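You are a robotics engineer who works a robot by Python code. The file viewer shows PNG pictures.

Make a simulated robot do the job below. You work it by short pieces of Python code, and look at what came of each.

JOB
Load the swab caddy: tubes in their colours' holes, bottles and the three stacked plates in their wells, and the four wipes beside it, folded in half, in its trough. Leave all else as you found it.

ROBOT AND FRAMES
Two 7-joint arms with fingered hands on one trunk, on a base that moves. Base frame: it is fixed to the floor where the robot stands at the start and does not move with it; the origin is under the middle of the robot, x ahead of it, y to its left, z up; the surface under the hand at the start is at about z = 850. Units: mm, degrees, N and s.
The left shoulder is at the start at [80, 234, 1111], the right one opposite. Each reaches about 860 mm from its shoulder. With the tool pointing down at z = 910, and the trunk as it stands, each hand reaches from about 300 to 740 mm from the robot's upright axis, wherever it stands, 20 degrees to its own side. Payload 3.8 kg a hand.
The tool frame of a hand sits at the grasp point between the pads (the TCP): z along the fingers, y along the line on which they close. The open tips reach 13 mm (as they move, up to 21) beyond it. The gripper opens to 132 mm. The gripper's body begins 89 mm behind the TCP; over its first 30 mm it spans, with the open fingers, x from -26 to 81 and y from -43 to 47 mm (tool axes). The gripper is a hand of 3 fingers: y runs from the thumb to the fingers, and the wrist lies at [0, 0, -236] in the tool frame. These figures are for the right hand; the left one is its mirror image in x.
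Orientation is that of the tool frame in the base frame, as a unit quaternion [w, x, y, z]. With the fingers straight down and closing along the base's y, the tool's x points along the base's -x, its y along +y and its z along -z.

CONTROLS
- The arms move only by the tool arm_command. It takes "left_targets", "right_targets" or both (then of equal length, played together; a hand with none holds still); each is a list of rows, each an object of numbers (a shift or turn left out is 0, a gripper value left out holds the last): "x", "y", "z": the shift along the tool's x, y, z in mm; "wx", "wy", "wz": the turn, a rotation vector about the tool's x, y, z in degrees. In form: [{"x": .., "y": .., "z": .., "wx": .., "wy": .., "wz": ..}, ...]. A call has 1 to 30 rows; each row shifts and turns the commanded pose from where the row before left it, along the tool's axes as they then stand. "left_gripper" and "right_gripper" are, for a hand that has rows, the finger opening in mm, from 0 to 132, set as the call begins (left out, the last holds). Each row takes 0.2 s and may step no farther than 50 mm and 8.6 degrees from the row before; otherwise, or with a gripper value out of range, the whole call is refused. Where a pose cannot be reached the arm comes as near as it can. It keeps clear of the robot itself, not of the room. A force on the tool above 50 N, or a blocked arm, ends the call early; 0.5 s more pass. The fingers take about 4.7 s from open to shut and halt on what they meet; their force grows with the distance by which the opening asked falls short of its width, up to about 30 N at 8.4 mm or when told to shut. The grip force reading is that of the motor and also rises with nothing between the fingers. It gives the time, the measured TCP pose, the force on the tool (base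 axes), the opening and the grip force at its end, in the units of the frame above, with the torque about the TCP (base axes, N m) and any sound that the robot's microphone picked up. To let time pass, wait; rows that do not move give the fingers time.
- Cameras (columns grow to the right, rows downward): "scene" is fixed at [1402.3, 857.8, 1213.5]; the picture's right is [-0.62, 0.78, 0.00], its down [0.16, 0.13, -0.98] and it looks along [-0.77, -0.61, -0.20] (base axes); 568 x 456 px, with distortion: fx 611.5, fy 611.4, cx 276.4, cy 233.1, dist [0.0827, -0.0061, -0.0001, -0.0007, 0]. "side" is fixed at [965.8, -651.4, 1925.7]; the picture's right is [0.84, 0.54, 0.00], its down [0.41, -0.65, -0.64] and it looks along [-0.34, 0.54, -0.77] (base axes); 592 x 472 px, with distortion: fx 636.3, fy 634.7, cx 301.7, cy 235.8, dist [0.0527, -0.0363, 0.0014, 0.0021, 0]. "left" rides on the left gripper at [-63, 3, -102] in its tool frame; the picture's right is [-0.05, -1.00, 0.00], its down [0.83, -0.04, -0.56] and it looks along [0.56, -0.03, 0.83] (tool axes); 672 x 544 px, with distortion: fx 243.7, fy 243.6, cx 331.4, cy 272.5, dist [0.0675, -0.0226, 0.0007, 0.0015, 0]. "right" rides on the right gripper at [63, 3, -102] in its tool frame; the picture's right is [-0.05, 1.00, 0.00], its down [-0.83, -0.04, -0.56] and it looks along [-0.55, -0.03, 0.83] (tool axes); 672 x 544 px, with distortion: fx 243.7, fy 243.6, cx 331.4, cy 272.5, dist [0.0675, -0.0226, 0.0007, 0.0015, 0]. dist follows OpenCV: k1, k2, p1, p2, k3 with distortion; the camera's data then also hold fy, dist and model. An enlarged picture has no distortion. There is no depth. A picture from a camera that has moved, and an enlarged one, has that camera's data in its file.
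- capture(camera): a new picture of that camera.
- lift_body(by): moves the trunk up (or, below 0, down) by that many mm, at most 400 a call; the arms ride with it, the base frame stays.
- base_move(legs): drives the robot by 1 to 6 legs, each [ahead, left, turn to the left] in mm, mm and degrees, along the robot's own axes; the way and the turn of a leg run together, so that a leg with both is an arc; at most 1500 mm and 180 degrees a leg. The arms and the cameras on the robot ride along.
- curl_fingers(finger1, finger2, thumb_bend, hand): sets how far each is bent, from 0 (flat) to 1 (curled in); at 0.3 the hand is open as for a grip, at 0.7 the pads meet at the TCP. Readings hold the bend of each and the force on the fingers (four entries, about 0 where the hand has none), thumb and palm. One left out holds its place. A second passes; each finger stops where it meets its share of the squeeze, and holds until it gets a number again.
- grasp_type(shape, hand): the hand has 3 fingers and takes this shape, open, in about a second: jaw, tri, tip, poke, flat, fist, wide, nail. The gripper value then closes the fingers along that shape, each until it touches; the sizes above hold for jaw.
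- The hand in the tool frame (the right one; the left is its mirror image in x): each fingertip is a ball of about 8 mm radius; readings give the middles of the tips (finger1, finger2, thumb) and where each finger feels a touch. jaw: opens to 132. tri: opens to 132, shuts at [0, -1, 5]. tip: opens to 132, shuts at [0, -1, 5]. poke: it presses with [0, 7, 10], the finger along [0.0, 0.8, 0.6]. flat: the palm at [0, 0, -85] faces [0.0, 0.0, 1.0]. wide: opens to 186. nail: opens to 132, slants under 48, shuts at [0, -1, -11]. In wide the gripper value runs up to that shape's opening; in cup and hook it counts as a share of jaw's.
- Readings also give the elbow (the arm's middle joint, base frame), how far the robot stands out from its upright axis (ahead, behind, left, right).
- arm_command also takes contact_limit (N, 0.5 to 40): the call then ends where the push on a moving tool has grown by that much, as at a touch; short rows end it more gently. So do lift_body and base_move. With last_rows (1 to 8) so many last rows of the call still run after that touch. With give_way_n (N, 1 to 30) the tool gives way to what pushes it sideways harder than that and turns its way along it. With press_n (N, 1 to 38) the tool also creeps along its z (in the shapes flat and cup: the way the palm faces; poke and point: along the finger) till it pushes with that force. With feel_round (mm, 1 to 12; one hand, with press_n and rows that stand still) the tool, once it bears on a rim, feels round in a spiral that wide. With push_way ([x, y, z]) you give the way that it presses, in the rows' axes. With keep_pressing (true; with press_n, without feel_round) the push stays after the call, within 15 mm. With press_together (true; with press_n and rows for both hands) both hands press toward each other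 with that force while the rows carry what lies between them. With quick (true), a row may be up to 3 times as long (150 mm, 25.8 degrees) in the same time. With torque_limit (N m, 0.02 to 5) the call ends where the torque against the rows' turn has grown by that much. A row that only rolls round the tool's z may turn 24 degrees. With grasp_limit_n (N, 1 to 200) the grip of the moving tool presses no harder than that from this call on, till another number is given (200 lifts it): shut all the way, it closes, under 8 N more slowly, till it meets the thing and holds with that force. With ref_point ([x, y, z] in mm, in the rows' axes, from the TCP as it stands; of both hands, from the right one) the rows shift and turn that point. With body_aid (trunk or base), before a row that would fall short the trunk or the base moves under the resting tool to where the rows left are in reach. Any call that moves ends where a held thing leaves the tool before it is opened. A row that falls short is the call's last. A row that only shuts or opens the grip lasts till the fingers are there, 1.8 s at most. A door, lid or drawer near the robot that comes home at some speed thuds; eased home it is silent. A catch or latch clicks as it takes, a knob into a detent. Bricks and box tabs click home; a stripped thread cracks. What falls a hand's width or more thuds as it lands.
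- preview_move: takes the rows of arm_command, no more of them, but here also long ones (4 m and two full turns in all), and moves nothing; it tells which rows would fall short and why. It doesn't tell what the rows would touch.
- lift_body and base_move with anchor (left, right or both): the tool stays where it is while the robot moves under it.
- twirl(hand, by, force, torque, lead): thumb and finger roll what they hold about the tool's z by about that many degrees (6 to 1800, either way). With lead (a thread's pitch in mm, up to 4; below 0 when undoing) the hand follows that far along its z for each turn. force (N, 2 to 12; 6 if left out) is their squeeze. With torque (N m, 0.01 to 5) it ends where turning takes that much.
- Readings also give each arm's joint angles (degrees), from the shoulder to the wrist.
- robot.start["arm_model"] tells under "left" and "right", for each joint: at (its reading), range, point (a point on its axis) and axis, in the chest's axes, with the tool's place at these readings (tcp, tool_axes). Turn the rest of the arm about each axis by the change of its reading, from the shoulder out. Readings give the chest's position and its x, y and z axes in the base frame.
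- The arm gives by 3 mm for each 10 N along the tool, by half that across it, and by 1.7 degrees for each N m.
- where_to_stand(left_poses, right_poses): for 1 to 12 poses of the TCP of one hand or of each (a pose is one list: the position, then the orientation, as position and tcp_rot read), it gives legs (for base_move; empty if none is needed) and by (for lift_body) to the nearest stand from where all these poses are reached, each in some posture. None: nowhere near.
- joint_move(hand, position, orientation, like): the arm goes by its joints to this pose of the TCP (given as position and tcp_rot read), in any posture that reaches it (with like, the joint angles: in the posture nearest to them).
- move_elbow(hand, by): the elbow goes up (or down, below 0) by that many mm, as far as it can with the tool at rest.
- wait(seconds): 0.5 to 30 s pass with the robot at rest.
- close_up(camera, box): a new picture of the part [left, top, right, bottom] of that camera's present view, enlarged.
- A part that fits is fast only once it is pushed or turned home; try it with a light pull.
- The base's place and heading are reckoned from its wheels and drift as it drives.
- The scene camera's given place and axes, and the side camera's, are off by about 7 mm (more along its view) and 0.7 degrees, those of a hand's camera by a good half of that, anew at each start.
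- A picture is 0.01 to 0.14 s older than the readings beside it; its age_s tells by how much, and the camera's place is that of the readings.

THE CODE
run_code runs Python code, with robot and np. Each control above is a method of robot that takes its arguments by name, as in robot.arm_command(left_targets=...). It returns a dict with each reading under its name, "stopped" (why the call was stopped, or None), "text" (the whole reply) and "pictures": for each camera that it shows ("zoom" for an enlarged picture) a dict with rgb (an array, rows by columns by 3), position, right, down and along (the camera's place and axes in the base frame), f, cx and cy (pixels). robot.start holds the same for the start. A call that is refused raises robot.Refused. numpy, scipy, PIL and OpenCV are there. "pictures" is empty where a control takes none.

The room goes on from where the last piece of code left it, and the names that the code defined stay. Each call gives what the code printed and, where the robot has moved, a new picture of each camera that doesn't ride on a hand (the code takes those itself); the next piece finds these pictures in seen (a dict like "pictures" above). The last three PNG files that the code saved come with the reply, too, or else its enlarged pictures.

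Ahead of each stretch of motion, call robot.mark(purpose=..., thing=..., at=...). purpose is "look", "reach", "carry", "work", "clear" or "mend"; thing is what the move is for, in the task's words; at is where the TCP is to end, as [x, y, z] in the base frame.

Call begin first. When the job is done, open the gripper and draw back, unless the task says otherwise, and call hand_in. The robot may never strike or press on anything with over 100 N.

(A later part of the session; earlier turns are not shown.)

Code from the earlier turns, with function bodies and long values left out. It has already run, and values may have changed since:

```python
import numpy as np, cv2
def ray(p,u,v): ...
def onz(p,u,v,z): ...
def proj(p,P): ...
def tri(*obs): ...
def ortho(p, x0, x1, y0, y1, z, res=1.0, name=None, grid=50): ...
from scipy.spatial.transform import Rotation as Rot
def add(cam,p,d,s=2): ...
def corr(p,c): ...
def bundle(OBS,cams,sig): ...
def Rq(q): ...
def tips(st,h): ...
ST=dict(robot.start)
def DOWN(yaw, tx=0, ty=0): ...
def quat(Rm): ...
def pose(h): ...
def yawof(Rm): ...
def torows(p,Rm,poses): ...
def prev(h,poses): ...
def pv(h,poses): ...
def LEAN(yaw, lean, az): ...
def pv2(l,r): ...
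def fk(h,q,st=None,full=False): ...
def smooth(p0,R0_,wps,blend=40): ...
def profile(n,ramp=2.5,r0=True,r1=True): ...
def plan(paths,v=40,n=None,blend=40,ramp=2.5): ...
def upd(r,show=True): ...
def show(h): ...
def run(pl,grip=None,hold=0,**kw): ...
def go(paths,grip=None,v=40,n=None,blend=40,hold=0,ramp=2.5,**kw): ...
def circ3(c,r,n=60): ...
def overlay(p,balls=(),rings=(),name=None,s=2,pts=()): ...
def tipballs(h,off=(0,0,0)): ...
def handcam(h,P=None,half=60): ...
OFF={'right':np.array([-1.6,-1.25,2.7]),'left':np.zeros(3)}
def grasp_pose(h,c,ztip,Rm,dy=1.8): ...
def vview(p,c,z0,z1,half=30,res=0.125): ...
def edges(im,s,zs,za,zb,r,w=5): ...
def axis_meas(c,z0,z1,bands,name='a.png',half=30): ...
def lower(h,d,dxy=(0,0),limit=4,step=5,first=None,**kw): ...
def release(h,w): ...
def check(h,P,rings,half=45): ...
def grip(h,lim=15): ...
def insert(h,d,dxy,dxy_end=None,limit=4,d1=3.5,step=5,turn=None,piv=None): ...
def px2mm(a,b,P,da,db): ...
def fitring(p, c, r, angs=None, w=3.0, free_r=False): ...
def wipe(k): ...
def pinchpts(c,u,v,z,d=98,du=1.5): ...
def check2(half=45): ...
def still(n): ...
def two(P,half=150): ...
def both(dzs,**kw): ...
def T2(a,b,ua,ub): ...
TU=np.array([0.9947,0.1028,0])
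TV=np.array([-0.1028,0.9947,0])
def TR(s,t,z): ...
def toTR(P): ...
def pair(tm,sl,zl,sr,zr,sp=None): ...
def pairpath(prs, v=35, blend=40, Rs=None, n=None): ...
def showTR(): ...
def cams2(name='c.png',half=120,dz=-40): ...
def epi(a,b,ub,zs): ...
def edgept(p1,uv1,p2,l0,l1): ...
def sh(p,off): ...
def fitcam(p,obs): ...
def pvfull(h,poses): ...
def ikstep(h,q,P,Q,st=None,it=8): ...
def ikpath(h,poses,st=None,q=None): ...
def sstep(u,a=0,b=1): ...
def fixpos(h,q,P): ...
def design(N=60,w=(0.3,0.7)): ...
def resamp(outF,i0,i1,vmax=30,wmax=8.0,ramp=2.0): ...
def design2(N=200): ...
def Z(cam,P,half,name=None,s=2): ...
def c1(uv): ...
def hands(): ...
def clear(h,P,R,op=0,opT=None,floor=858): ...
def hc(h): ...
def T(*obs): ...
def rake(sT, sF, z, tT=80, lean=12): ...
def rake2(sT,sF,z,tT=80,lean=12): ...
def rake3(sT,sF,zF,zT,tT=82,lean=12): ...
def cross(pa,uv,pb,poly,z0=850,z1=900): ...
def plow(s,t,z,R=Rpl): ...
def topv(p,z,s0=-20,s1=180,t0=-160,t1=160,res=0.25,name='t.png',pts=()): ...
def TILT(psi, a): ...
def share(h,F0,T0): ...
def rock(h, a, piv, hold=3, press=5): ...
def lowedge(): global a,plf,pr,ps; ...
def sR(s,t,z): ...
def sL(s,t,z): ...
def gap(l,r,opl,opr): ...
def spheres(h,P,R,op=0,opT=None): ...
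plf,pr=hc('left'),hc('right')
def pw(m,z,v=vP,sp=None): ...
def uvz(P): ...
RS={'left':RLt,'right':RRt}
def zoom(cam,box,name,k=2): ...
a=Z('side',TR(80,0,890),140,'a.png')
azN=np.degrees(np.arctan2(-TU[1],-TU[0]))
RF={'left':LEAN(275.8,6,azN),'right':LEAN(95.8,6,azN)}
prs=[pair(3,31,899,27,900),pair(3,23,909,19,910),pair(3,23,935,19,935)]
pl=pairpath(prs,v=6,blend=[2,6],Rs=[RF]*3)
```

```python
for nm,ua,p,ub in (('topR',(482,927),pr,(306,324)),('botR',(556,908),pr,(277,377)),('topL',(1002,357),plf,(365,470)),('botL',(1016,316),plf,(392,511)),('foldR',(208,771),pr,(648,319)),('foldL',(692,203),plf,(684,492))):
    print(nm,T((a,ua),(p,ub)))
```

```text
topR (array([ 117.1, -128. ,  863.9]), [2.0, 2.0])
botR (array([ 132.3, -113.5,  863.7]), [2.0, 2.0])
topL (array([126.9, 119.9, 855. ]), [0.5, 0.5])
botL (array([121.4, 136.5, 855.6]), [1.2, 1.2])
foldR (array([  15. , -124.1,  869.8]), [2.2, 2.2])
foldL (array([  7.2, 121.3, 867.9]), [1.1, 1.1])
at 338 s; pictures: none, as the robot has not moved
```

```python
cW,uW,vW=wipe('W'); yawW=np.degrees(np.arctan2(uW[1],uW[0])); print(cW,yawW,ST['robot x, y, heading'])
def Rtilt(yaw,a): return DOWN(yaw)@Rot.from_euler('x',a,degrees=True).as_matrix()
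def hoverpts(c,u,v,zl,zr,bias=2.,d=98):
    # left fingers stand on the far side (+u), right fingers on the near side
    return {'left':np.array([*(c+u*bias+v*d)[:2],zl])-np.array([*OFF['left'][:2],0]),'right':np.array([*(c-u*bias-v*d)[:2],zr])-np.array([*OFF['right'][:2],0])}
ppW=hoverpts(cW,uW,vW,880,877)
def leg(x,y):
    X,Y,H=ST['robot x, y, heading']; c_,s_=np.cos(np.radians(H)),np.sin(np.radians(H)); dx,dy=x-X,y-Y
    return [float(c_*dx+s_*dy),float(-s_*dx+c_*dy),0.]
robot.mark(purpose='reach',thing='white wipe',at=[float(x) for x in ppW['left']])
r=upd(robot.base_move(legs=[leg(-225,370)])); print(r['text'][:200]); print(ST['robot x, y, heading'])
RWp={'left':Rtilt(270+yawW,-0.35),'right':Rtilt(90+yawW,-0.55)}
paths={h:[(ppW[h]+np.array([0,-25,35]),RWp[h]),(ppW[h],RWp[h])] for h in ppW}
pl=plan(paths,v=35,blend=40); print(len(pl['left']),pv2(pl['left'],pl['right']),min(gap(l_,r_,45,45) for l_,r_ in zip(pl['left'],pl['right'])))
for h in pl: show(h)
```

```text
[220.5 391.7 849.6] 5.218068578189423 [-221.2, -0.5, 0.4]
t: 342.2 | stopped: None t 342.2
t: 342.2
left_position: [172.4, 242.7, 935.9]
left_tcp_rot: [-0.034, 0.664, 0.746, -0.039]
left_force: [0.4, 0.4, 0.1]
left_wrist_torque: [-0.05, 0.06, 0.02]
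left_gripper_width: 15.9
left_grasp_force:
[-223.3, 366.4, 0.9]
10 every row is in reach 35
left pos [172.4 242.7 935.9] yaw -83.3 zaxis [-0.103, -0.013, -0.995] F [0.4, 0.4, 0.1] T [-0.05, 0.06, 0.02] w 15.9 gf 0.0 ff [0.1, 0.0, 0.0, 0.1, 0.1, 0.1] 
   tips [[-12.2, 16.4, 4.6], [11.5, 16.3, 5.0], [0.5, -17.0, 3.5]] q [136.2, 22.0, -93.2, 84.7, 120.7, -75.2, 90.2]
right pos [191.5  51.9 931.7] yaw 96.3 zaxis [-0.104, -0.009, -0.995] F [-1.1, -0.4, -0.2] T [0.07, -0.18, 0.0] w 16.3 gf 0.1 ff [0.1, 0.1, 0.0, 0.0, 0.1, 0.0] 
   tips [[11.5, 16.7, 4.7], [-11.4, 16.1, 5.1], [0.0, -17.6, 4.3]] q [126.9, 94.4, -101.7, 118.0, -71.3, 83.5, 40.2]
at 342 s; pictures: scene, side
```

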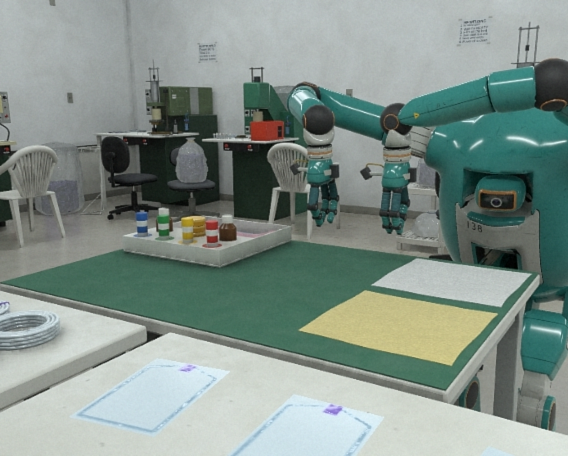

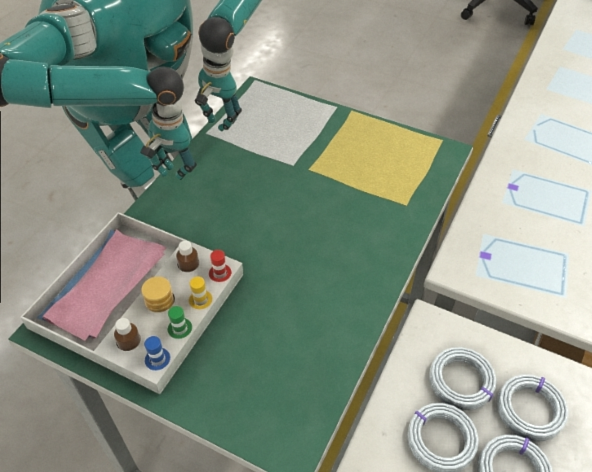

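```python
r=run(pl,grip={'left':36,'right':36}); ps=hands(); plf,pr=hc('left'),hc('right')
```

```text
t: 344.7 | stopped: None t 344.7
left pos [214.4 494.8 879.8] yaw -84.7 zaxis [0.007, 0.002, -1.0] F [0.4, 0.2, 0.3] T [-0.01, 0.06, 0.01] w 35.4 gf 0.1 ff [0.1, 0.1, 0.1, 0.1, 0.1, 0.0] 
   tips [[-11.8, 26.2, 4.8], [12.4, 26.1, 5.6], [0.3, -26.6, 4.8]] q [128.3, 60.9, -104.2, 116.0, 102.4, -67.0, 80.4]
right pos [229.7 295.  876.6] yaw 95.1 zaxis [-0.008, -0.003, -1.0] F [-1.1, -0.1, -0.1] T [0.02, -0.18, 0.0] w 35.9 gf 0.0 ff [0.0, 0.0, 0.1, 0.0, 0.0, 0.1] 
   tips [[11.7, 26.3, 5.4], [-11.3, 25.6, 4.6], [0.3, -27.5, 4.2]] q [124.7, 53.5, -98.5, 109.2, -77.3, 70.4, 73.6]
at 345 s; pictures: scene, side, l.png, r.png
```

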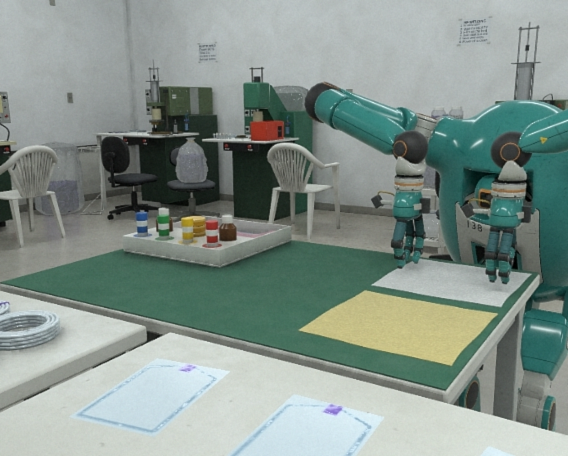

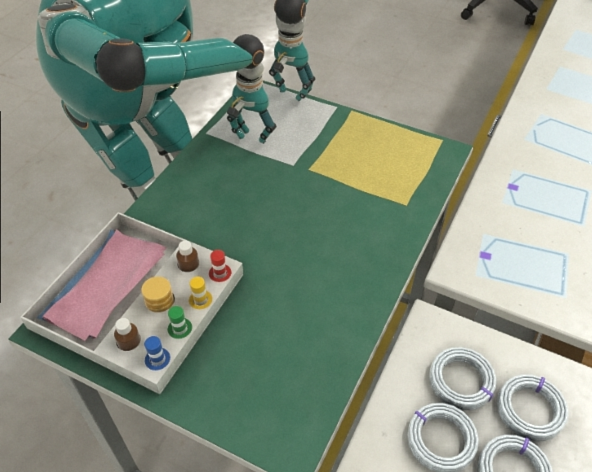

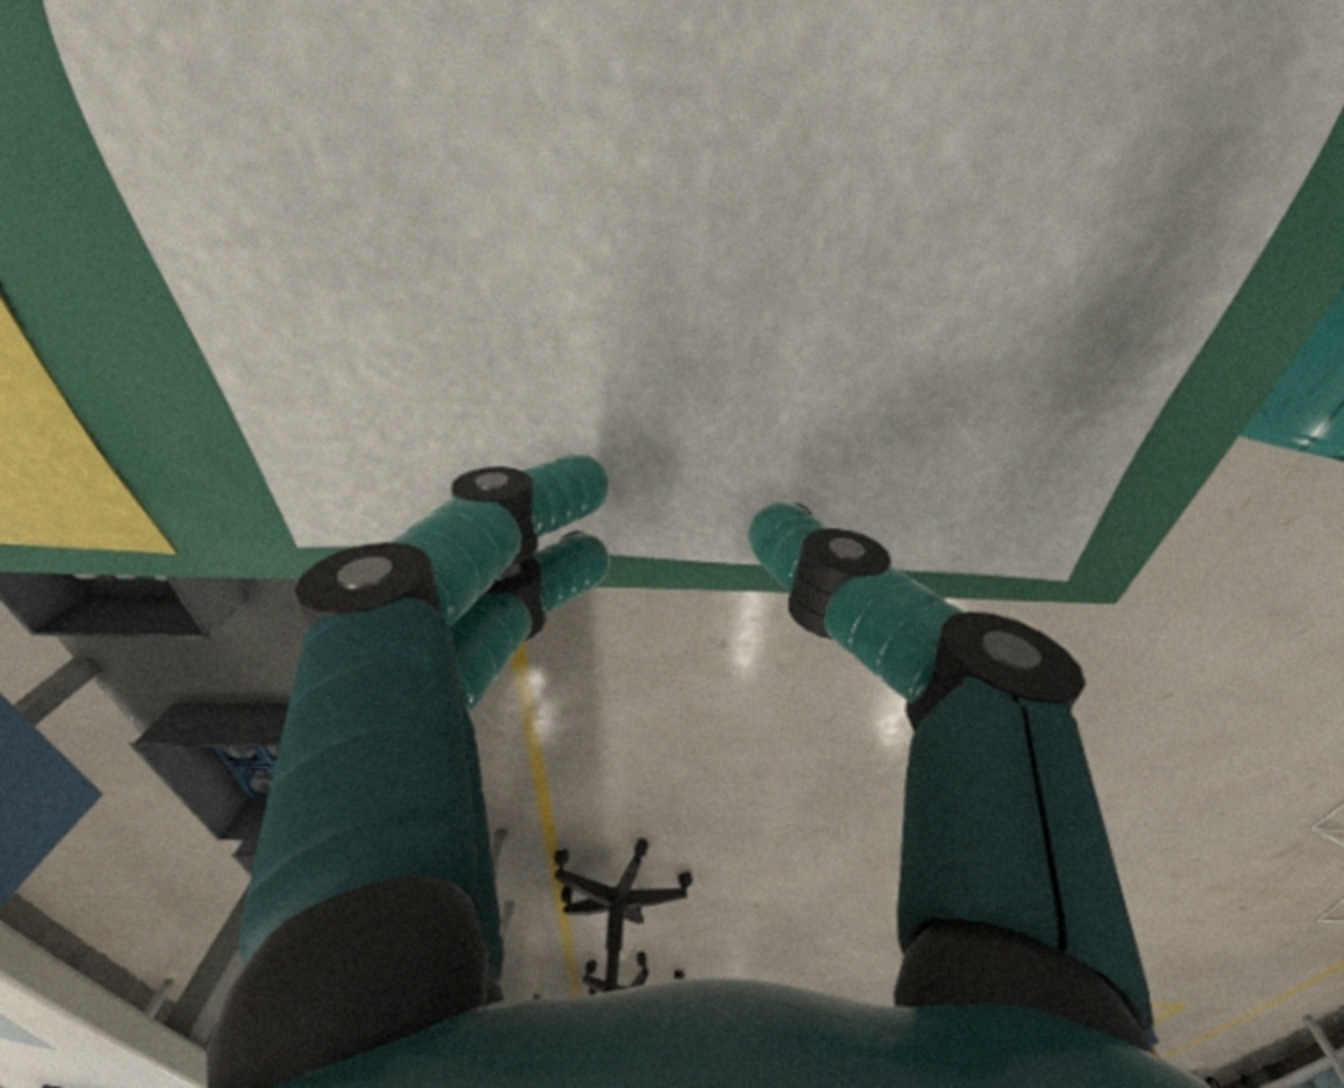

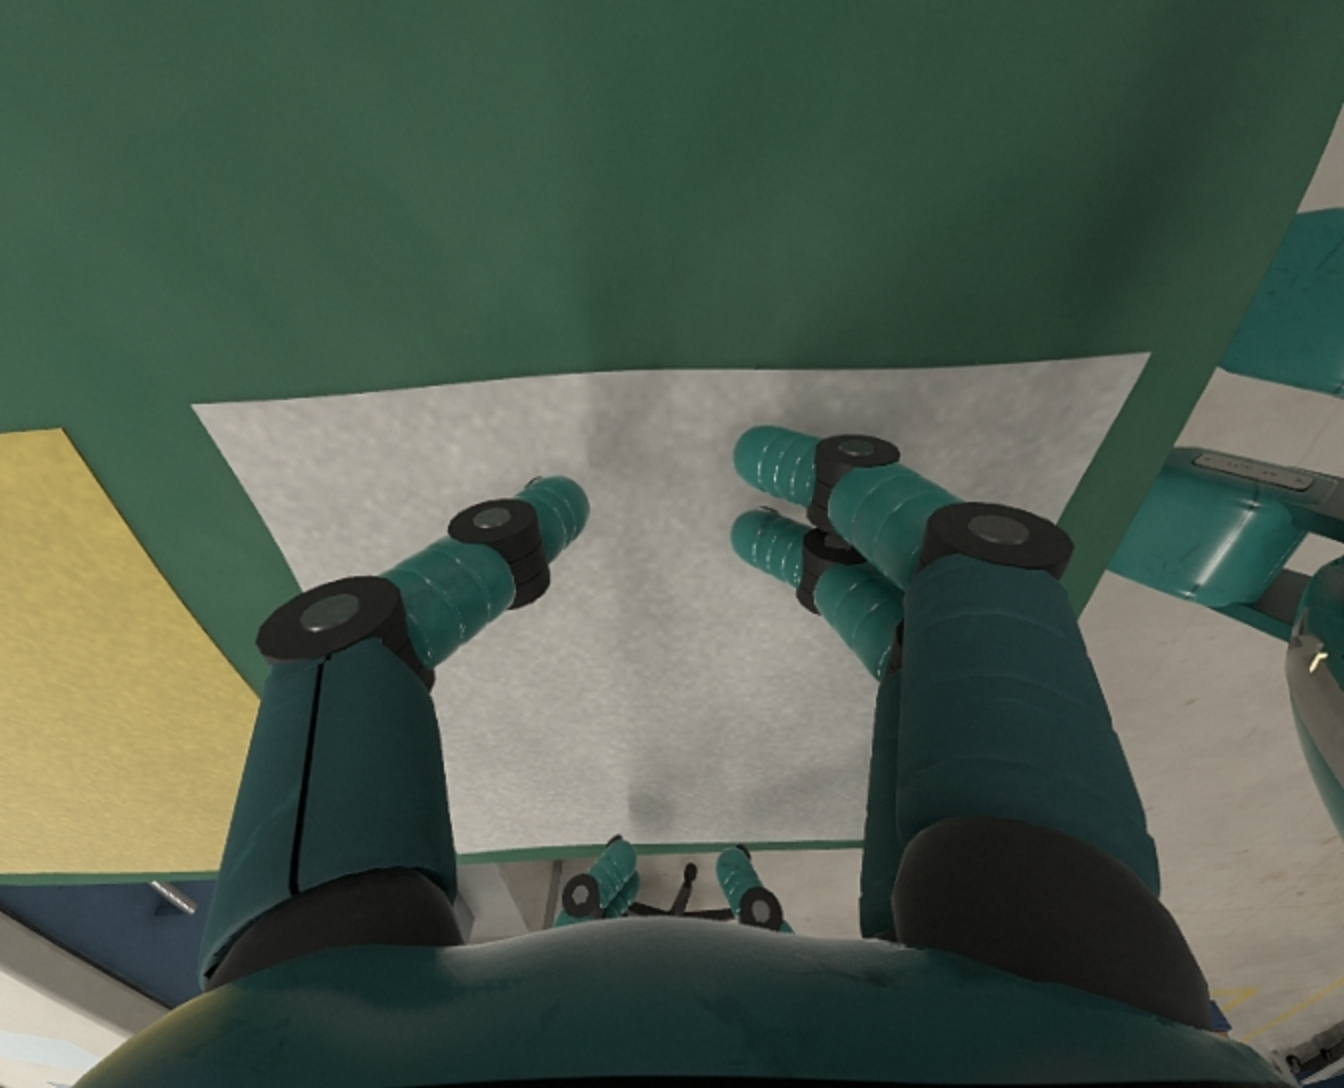

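```python
def edges(c,u,v,L,R_):
    out={}
    for h,p,uvs,b_ in (('left',plf,L,2.3),('right',pr,R_,0.4)):
        Q=[onz(p,*c1(uv),850.5) for uv in uvs]; tp=tips(ST,h)+OFF[h]
        E=np.array([((q-c)[:2]@u[:2]+b_,(q-c)[:2]@v[:2]) for q in Q]); Tp=np.array([((q-c)[:2]@u[:2],(q-c)[:2]@v[:2],q[2]) for q in tp])
        tm=(Tp[:2,0].mean()+Tp[2,0])/2
        print(h,'edge',E.tolist() and np.round(E,1).tolist(),'len %.1f mid %.1f'%(np.linalg.norm(E[0]-E[1]),E[:,0].mean()),'tips',np.round(Tp,1).tolist(),'mid %.1f'%tm)
        out[h]=(E,Tp,tm)
    return out
e0=edges(cW,uW,vW,[(297,547),(1068,581)],[(191,405),(1151,352)])
```

```text
left edge [[119.7, 130.4], [-126.7, 129.1]] len 246.4 mid -3.5 tips [[28.1, 87.0, 874.2], [28.0, 111.2, 873.4], [-24.7, 99.1, 873.8]] mid 1.7
right edge [[119.5, -123.6], [-124.2, -122.9]] len 243.7 mid -2.4 tips [[-28.6, -109.1, 874.0], [-27.8, -86.1, 874.7], [25.3, -97.8, 874.7]] mid -1.5
at 345 s; pictures: none, as the robot has not moved
```

```python
tg={'left':pose('left')[0]-3.2*uW+3*vW,'right':pose('right')[0]-2.9*uW+2.5*vW}; tg['left'][2]=868; tg['right'][2]=865
robot.mark(purpose='reach',thing='white wipe',at=[float(x) for x in tg['left']])
r=run(plan({h:[(tg[h],RWp[h])] for h in tg},v=7))
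F0={h:np.array(ST[h+'_force'],float) for h in tg}; T0={h:np.array(ST[h+'_wrist_torque'],float) for h in tg}
r=upd(robot.arm_command(left_targets=still(7),right_targets=still(7),press_n=8))
for h in tg: show(h); share(h,F0[h],T0[h])
```

```text
t: 345.5 | stopped: None t 345.5
left pos [210.8 497.  868. ] yaw -84.7 zaxis [0.007, 0.005, -1.0] F [0.4, 0.4, 0.4] T [-0.06, 0.05, 0.01] w 35.4 gf 0.1 ff [0.0, 0.1, 0.1, 0.0, 0.1, 0.1] 
   tips [[-11.8, 26.2, 4.8], [12.4, 26.1, 5.6], [0.3, -26.6, 4.8]] q [127.1, 60.9, -104.7, 116.9, 100.7, -65.9, 81.5]
right pos [226.5 297.  864.8] yaw 95.6 zaxis [-0.008, -0.003, -1.0] F [-0.9, -0.3, -0.1] T [0.06, -0.15, 0.01] w 35.9 gf 0.1 ff [0.0, 0.0, 0.0, 0.1, 0.0, 0.1] 
   tips [[11.7, 26.3, 5.4], [-11.3, 25.6, 4.6], [0.3, -27.5, 4.2]] q [123.6, 52.8, -99.0, 109.6, -78.6, 69.4, 74.2]
t: 347.4 | stopped: None t 347.4
left pos [211.1 496.8 863.6] yaw -84.6 zaxis [0.01, 0.002, -1.0] F [0.9, 1.7, 6.8] T [-0.03, 0.05, 0.02] w 37.0 gf 0.0 ff [0.0, 0.0, 0.0, 0.0, 2.2, 0.0] 
   tips [[-11.8, 26.2, 4.8], [12.4, 26.1, 5.6], [0.3, -26.6, 4.8]] q [126.6, 60.6, -104.9, 116.9, 99.8, -65.5, 81.9]
left F tool [ 1.3  0.7 -6.4] acts at x,y 2.1 -0.9 tips y [26.2, 26.1, -26.6]
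right pos [226.5 297.2 860.9] yaw 95.6 zaxis [-0.007, -0.002, -1.0] F [-1.3, -1.1, 7.7] T [-0.07, -0.08, 0.0] w 36.6 gf 0.1 ff [0.0, 0.0, 0.1, 0.0, 0.0, 0.0] 
   tips [[11.7, 26.3, 5.4], [-11.3, 25.6, 4.6], [0.3, -27.5, 4.2]] q [123.1, 52.6, -99.1, 109.5, -79.2, 69.1, 74.3]
right F tool [ 0.8  0.5 -7.8] acts at x,y 14.4 9.7 tips y [26.3, 25.6, -27.5]
at 347 s; pictures: scene, side
```

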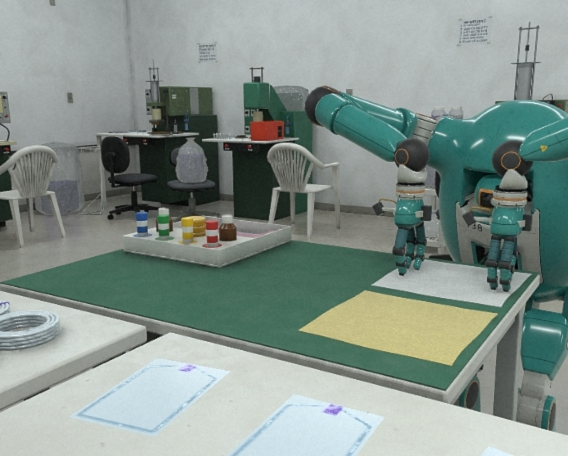

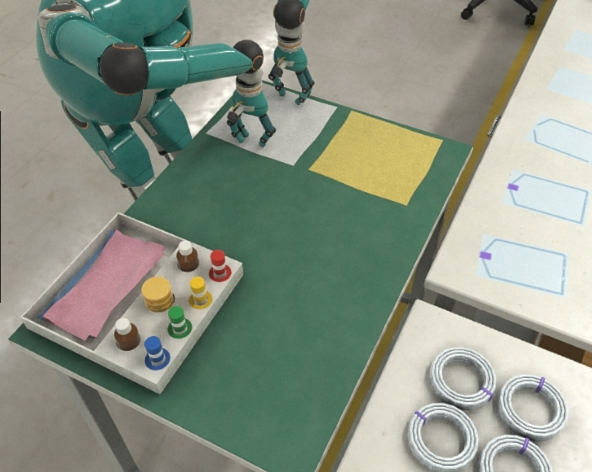

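```python
robot.mark(purpose='work',thing='white wipe',at=[float(x) for x in pose('left')[0]+9*uW])
rowsL=[{'y':1.8,'wx':0.1}]+[{'y':1.8}]*4+still(4); rowsR=[{'y':1.8,'wx':-0.1}]+[{'y':1.8}]*4+still(4)
r=upd(robot.arm_command(left_targets=rowsL,right_targets=rowsR,left_gripper=0,right_gripper=0,press_n=7,grasp_limit_n=20))
for h in('left','right'): show(h); share(h,F0[h],T0[h])
ps=hands(); plf,pr=hc('left'),hc('right'); a=Z('scene',cW,170,'a.png')
```

```text
t: 349.7 | stopped: None t 349.7
left pos [218.3 497.  866.5] yaw -84.7 zaxis [-0.003, -0.003, -1.0] F [-3.1, -1.3, 7.4] T [-0.05, 0.2, 0.03] w 0.0 gf 20.1 ff [0.0, 0.0, 0.0, 0.1, 5.1, 0.1] 
   tips [[-12.3, 4.5, 6.8], [11.4, 4.5, 5.6], [-0.6, -11.0, 7.0]] q [126.2, 60.6, -104.2, 114.7, 101.5, -66.1, 79.4]
left F tool [-1.4 -3.7 -7. ] acts at x,y 6.0 -14.4 tips y [4.5, 4.5, -11.0]
right pos [217.  296.8 858.8] yaw 95.7 zaxis [-0.008, -0.0, -1.0] F [-1.3, 1.8, 0.9] T [0.03, -0.13, 0.03] w 10.8 gf 20.1 ff [0.0, 0.1, 0.0, 0.0, 0.0, 0.0] 
   tips [[12.4, -0.6, 0.8], [-11.4, -1.7, 1.5], [0.0, -14.3, -0.3]] q [123.1, 53.0, -99.2, 111.6, -79.9, 68.7, 76.0]
right F tool [-2.1  0.2 -1. ] acts at x,y 55.9 20.3 tips y [-0.6, -1.7, -14.3]
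at 350 s; pictures: scene, side, l.png, r.png, a.png
```

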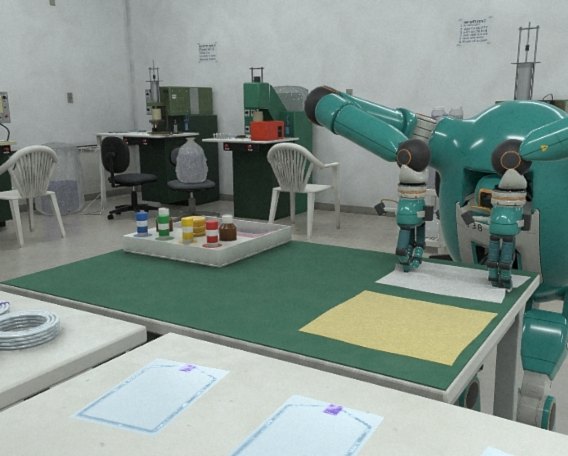

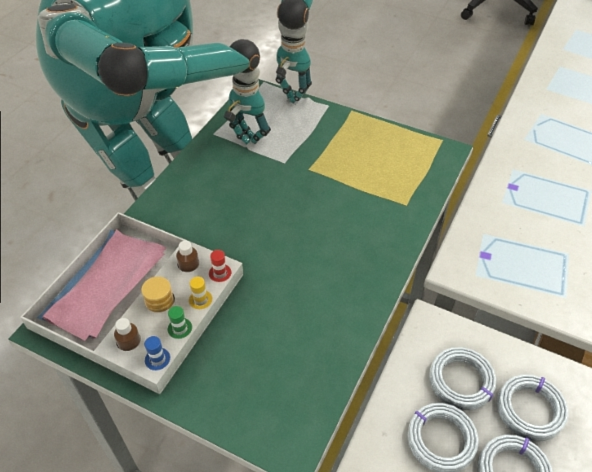

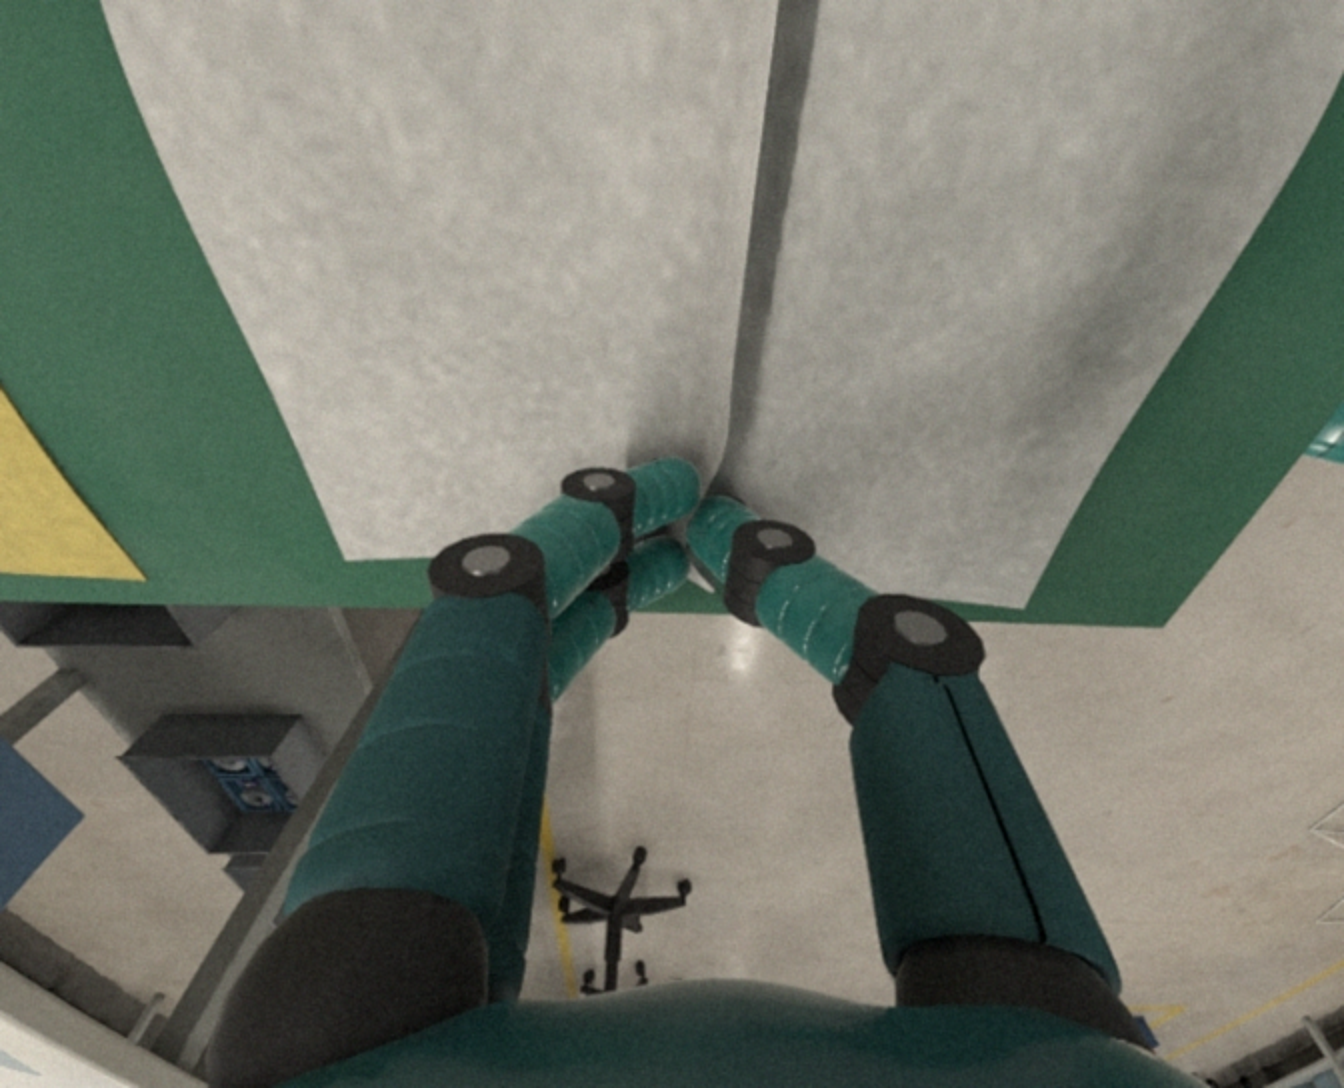

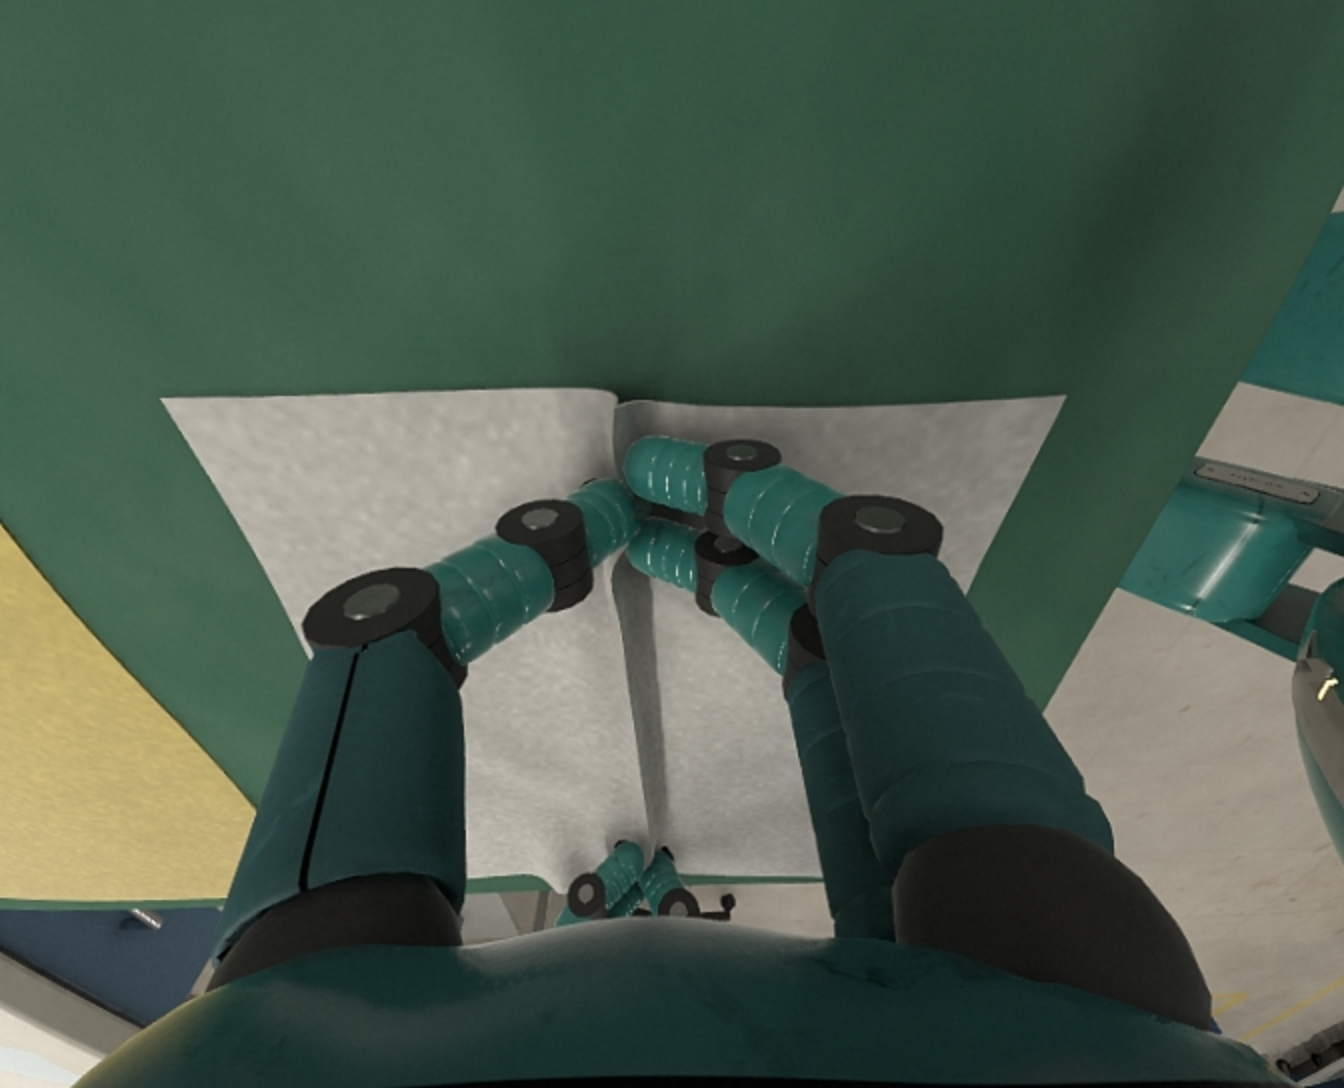

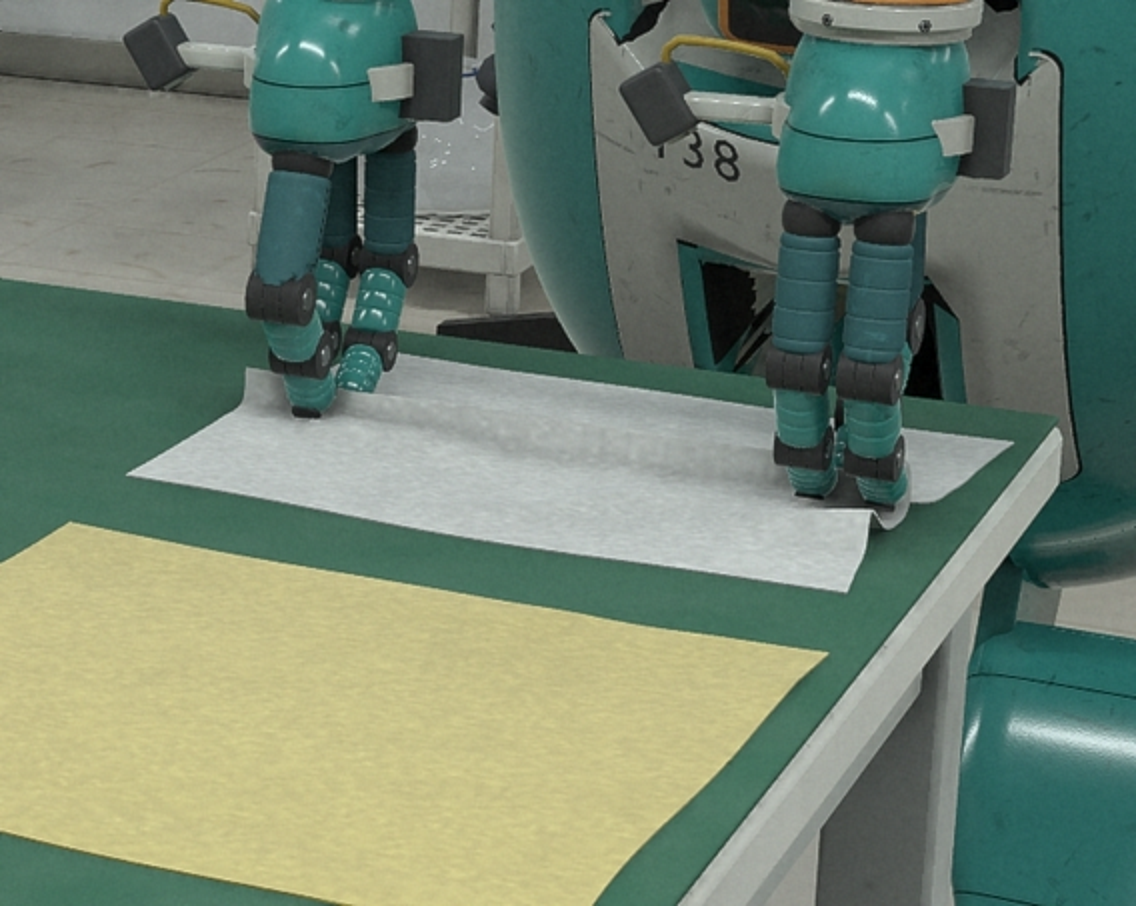

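```python
e1=edges(cW,uW,vW,[(344,561),(1025,608)],[(161,398),(1066,395)])
pL,pR=pose('left')[0]+OFF['left'],pose('right')[0]+OFF['right']; d0=np.linalg.norm((pL-pR)[:2]); print(d0)
m=(pL+pR)/2; SP=float(d0-8)
RSW={'left':DOWN(275.8),'right':DOWN(95.8)}
vd=(pL-pR)*[1,1,0]/d0
prs=[pw(m,882,v=vd,sp=SP+2),pw(m,1000,v=TV),pw(m+TU*30,1046,v=TV)]
pl=pairpath(prs,v=16,blend=[10,30],Rs=[RSW]*3); print(len(pl['left']),pv2(pl['left'],pl['right']))
ok=all(abs(e1[h][0][:,0].mean()-e1[h][2])<9 for h in e1); print(ok)
if ok:
    robot.mark(purpose='carry',thing='white wipe',at=[float(x) for x in prs[-1]['left']])
    r=run(pl); m=(pose('left')[0]+pose('right')[0])/2
    a=Z('side',m-[0,0,60],150,'a.png'); b=Z('scene',m-[0,0,60],150,'b.png'); z1=zoom('right',[200,100,470,480],'r.png')
```

```text
left edge [[100.2, 125.4], [-101.4, 131.8]] len 201.7 mid -0.6 tips [[10.4, 88.3, 858.7], [10.4, 112.0, 859.9], [-5.1, 100.0, 858.5]] mid 2.7
right edge [[96.8, -125.7], [-106.8, -117.2]] len 203.7 mid -5.0 tips [[-14.0, -106.9, 860.5], [-13.1, -83.1, 859.8], [-0.4, -94.4, 861.5]] mid -7.0
196.21997859545291
15 every row is in reach
True
t: 353.6 | stopped: None t 353.6
left pos [ 237.7  496.3 1043.2] yaw -84.2 zaxis [0.01, 0.002, -1.0] F [0.8, -1.2, 0.1] T [-0.09, 0.05, 0.02] w 0.0 gf 20.0 ff [0.0, 0.0, 0.1, 0.0, 0.0, 0.1] 
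   tips [[-12.3, 4.5, 6.8], [12.0, 3.1, 4.8], [-0.4, -9.2, 6.4]] q [140.9, 63.9, -94.5, 103.5, 118.9, -86.6, 70.4]
right pos [ 259.7  303.4 1043.3] yaw 95.6 zaxis [-0.002, 0.004, -1.0] F [-1.1, 1.5, -0.6] T [0.04, -0.09, 0.03] w 3.7 gf 20.1 ff [0.1, 0.0, 0.0, 0.0, 0.1, 0.0] 
   tips [[12.0, -1.7, 3.9], [-12.3, -1.8, 3.2], [0.5, -12.7, 1.5]] q [137.2, 54.4, -89.2, 94.3, -62.3, 89.1, 62.7]
at 354 s; pictures: scene, side, a.png, b.png, r.png
```

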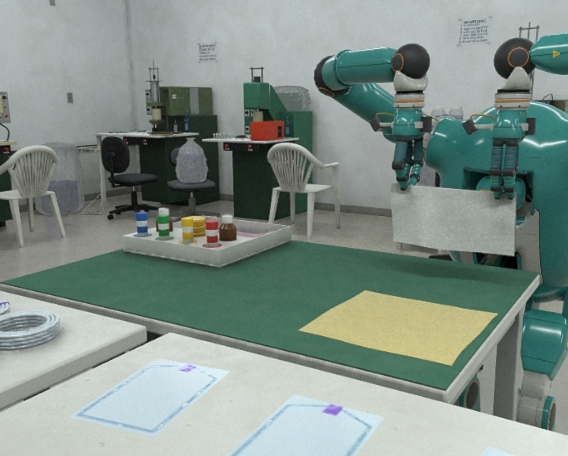

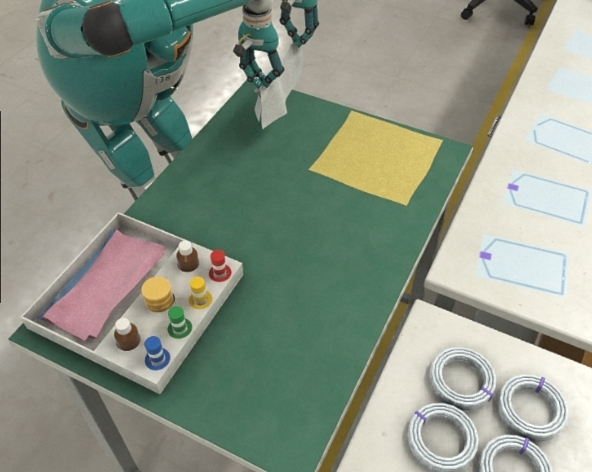

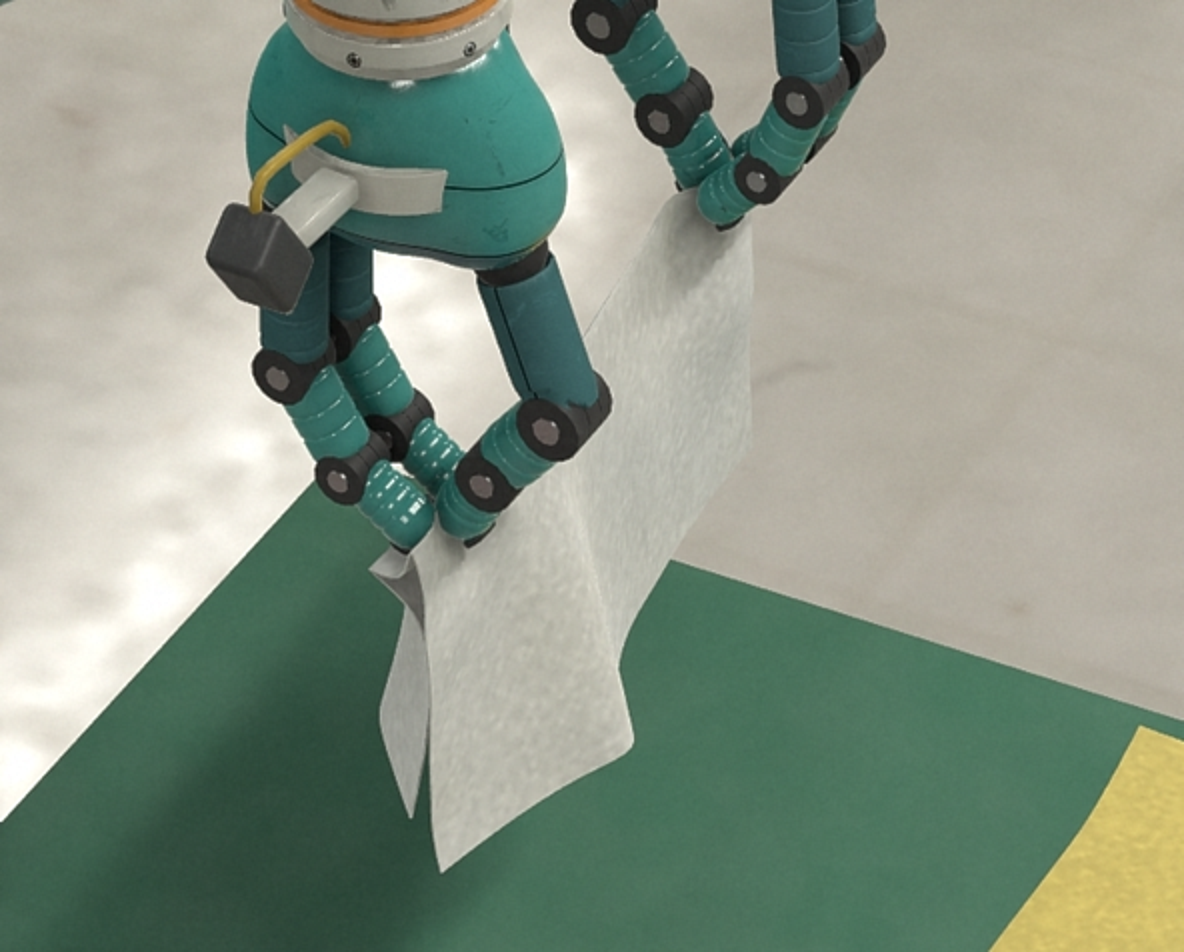

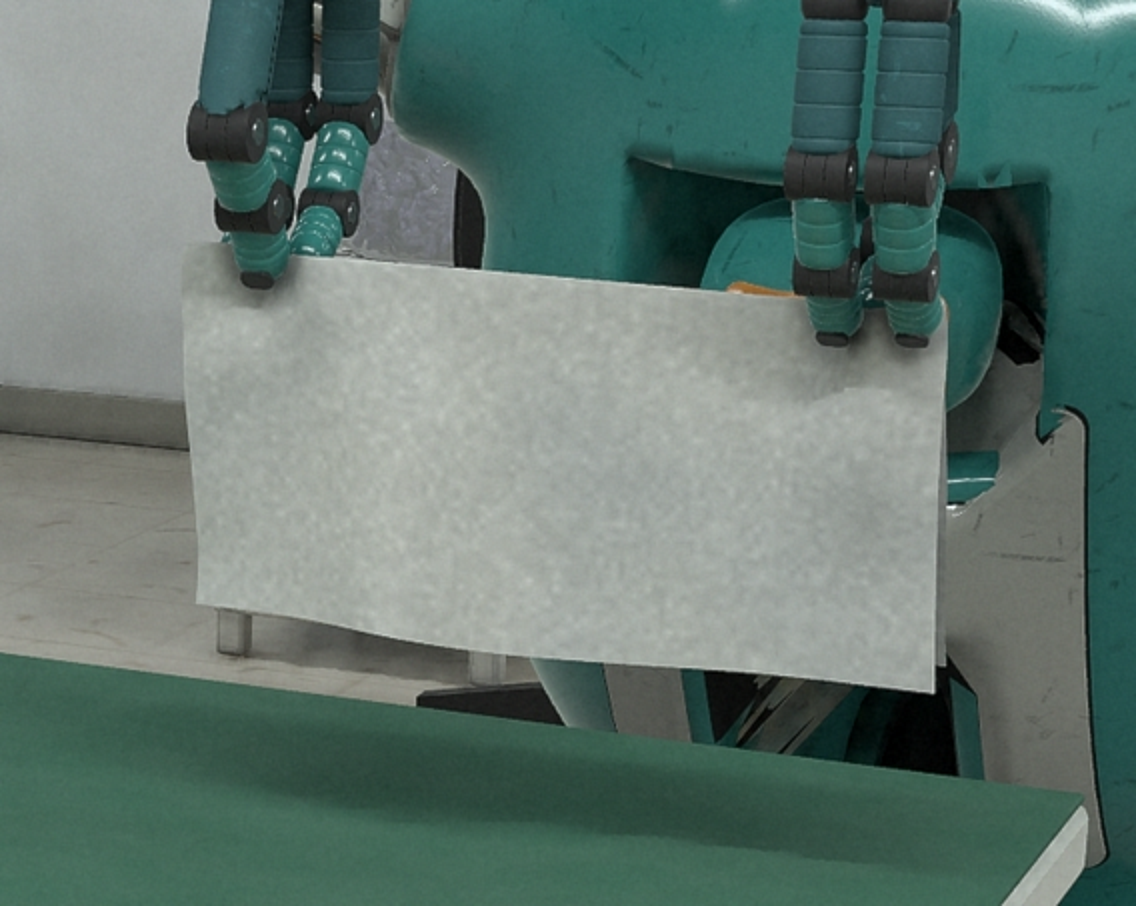

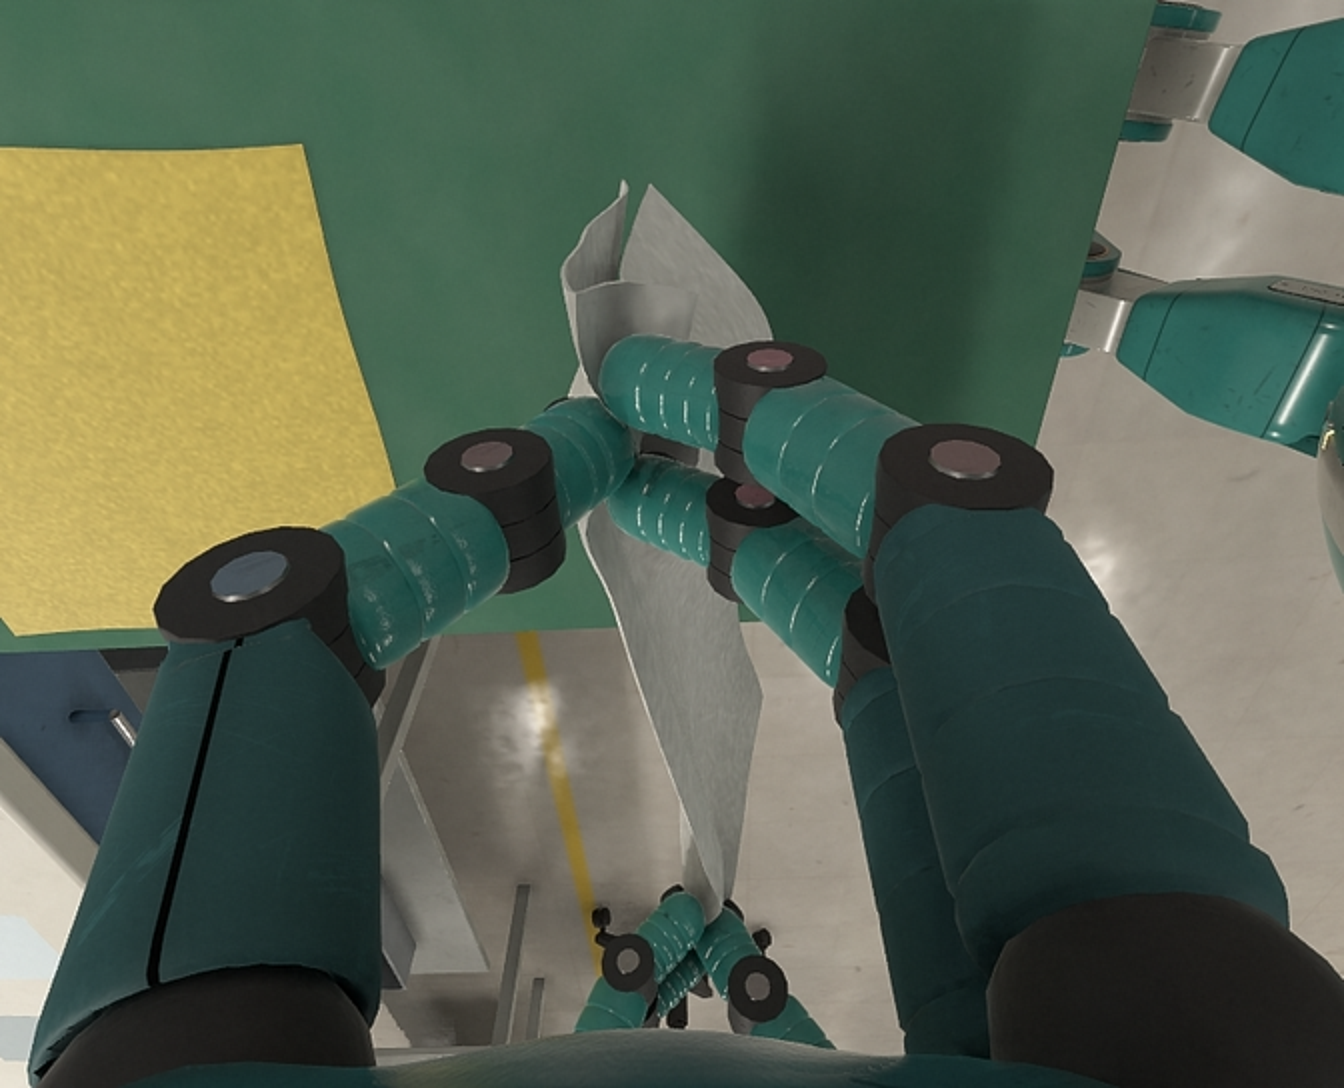

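```python
m=(pose('left')[0]+OFF['left']+pose('right')[0]+OFF['right'])/2
def uvz(P): return np.round([ (P-m)[:2]@TU[:2],(P-m)[:2]@TV[:2],P[2]-m[2]],1)
print('farR',uvz(T2(a,b,(442,872),(197,603))))
zr=dict(z1); zr['position']=np.array(zr['position'])+OFF['right']
print('nearR',uvz(T2(a,zr,(411,818),(651,186)))); print('farR',uvz(T2(a,zr,(442,872),(625,181))))
print('farL',uvz(T2(a,b,(752,440),(934,694))))
SP=184.
q=pw(m,1046,v=TV); goal=TR(112,1,1046)
robot.mark(purpose='carry',thing='white wipe',at=[float(x) for x in TR(112,93,1046)])
r=run(pairpath([q],n=1,Rs=[RSW]))
X,Y,H=ST['robot x, y, heading']; lg=leg(X+goal[0]-m[0],Y+goal[1]-m[1]); print(lg)
r=upd(robot.base_move(legs=[lg])); print(ST['robot x, y, heading'])
for h in RSW: show(h)
showTR(); lowedge()
```

```text
[271.3 279.8 923.9] [0.0, 0.0]
farR [  12.1 -119.4 -120.1]
[261.  279.4 940.4] [0.2, 0.2]
nearR [   1.8 -118.8 -103.6]
[268.9 282.2 921.1] [0.5, 0.5]
farR [  10.  -116.8 -122.9]
[234.2 512.3 920.8] [1.4, 1.4]
farL [  -0.8  115.6 -123.2]
t: 355.1 | stopped: None t 355.1
left pos [ 238.1  493.3 1046.9] yaw -84.6 zaxis [-0.006, -0.0, -1.0] F [0.8, 0.6, 0.1] T [-0.12, 0.11, 0.01] w 0.0 gf 20.3 ff [0.0, 0.0, 0.0, 0.1, 0.1, 0.0] 
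   tips [[-12.3, 4.5, 6.8], [12.0, 3.1, 4.8], [-0.4, -9.2, 6.4]] q [140.9, 63.2, -94.1, 102.1, 119.9, -87.4, 69.4]
right pos [ 259.1  305.5 1042.9] yaw 95.5 zaxis [-0.001, 0.001, -1.0] F [-0.8, 0.0, -0.4] T [0.03, -0.13, -0.01] w 3.5 gf 20.4 ff [0.1, 0.0, 0.0, 0.0, 0.0, 0.1] 
   tips [[12.0, -1.7, 3.9], [-12.1, -2.7, 2.9], [0.5, -12.7, 1.5]] q [137.3, 54.0, -89.2, 94.3, -62.4, 89.1, 63.2]
[15.767814466397022, -616.7654588891984, 0.0]
t: 361.3 | stopped: None t 361.3
[-196.8, -258.6, 1.0]
left pos [ 266.9 -126.4 1046.5] yaw -84.1 zaxis [-0.004, -0.002, -1.0] F [0.7, 0.3, 0.1] T [-0.05, 0.11, 0.0] w 0.0 gf 19.7 ff [0.0, 0.0, 0.0, 0.0, 0.0, 0.1] 
   tips [[-12.3, 4.5, 6.8], [12.0, 3.1, 4.8], [-0.4, -9.2, 6.4]] q [140.9, 63.3, -94.1, 102.2, 119.8, -87.3, 69.6]
right pos [ 288.1 -313.4 1043.1] yaw 95.8 zaxis [-0.001, 0.001, -1.0] F [-1.0, 0.1, -0.2] T [0.01, -0.15, 0.0] w 3.5 gf 20.2 ff [0.0, 0.0, 0.1, 0.0, 0.1, 0.0] 
   tips [[12.0, -1.7, 3.9], [-12.1, -2.7, 2.9], [0.5, -12.7, 1.5]] q [137.3, 54.0, -89.2, 94.4, -62.3, 89.0, 63.2]
left s,t,z [ 114.6   89.4 1045.5]
right s,t,z [ 115.4  -94.7 1045.6]
at 362 s; pictures: scene, side, a.png, l.png, r.png
```

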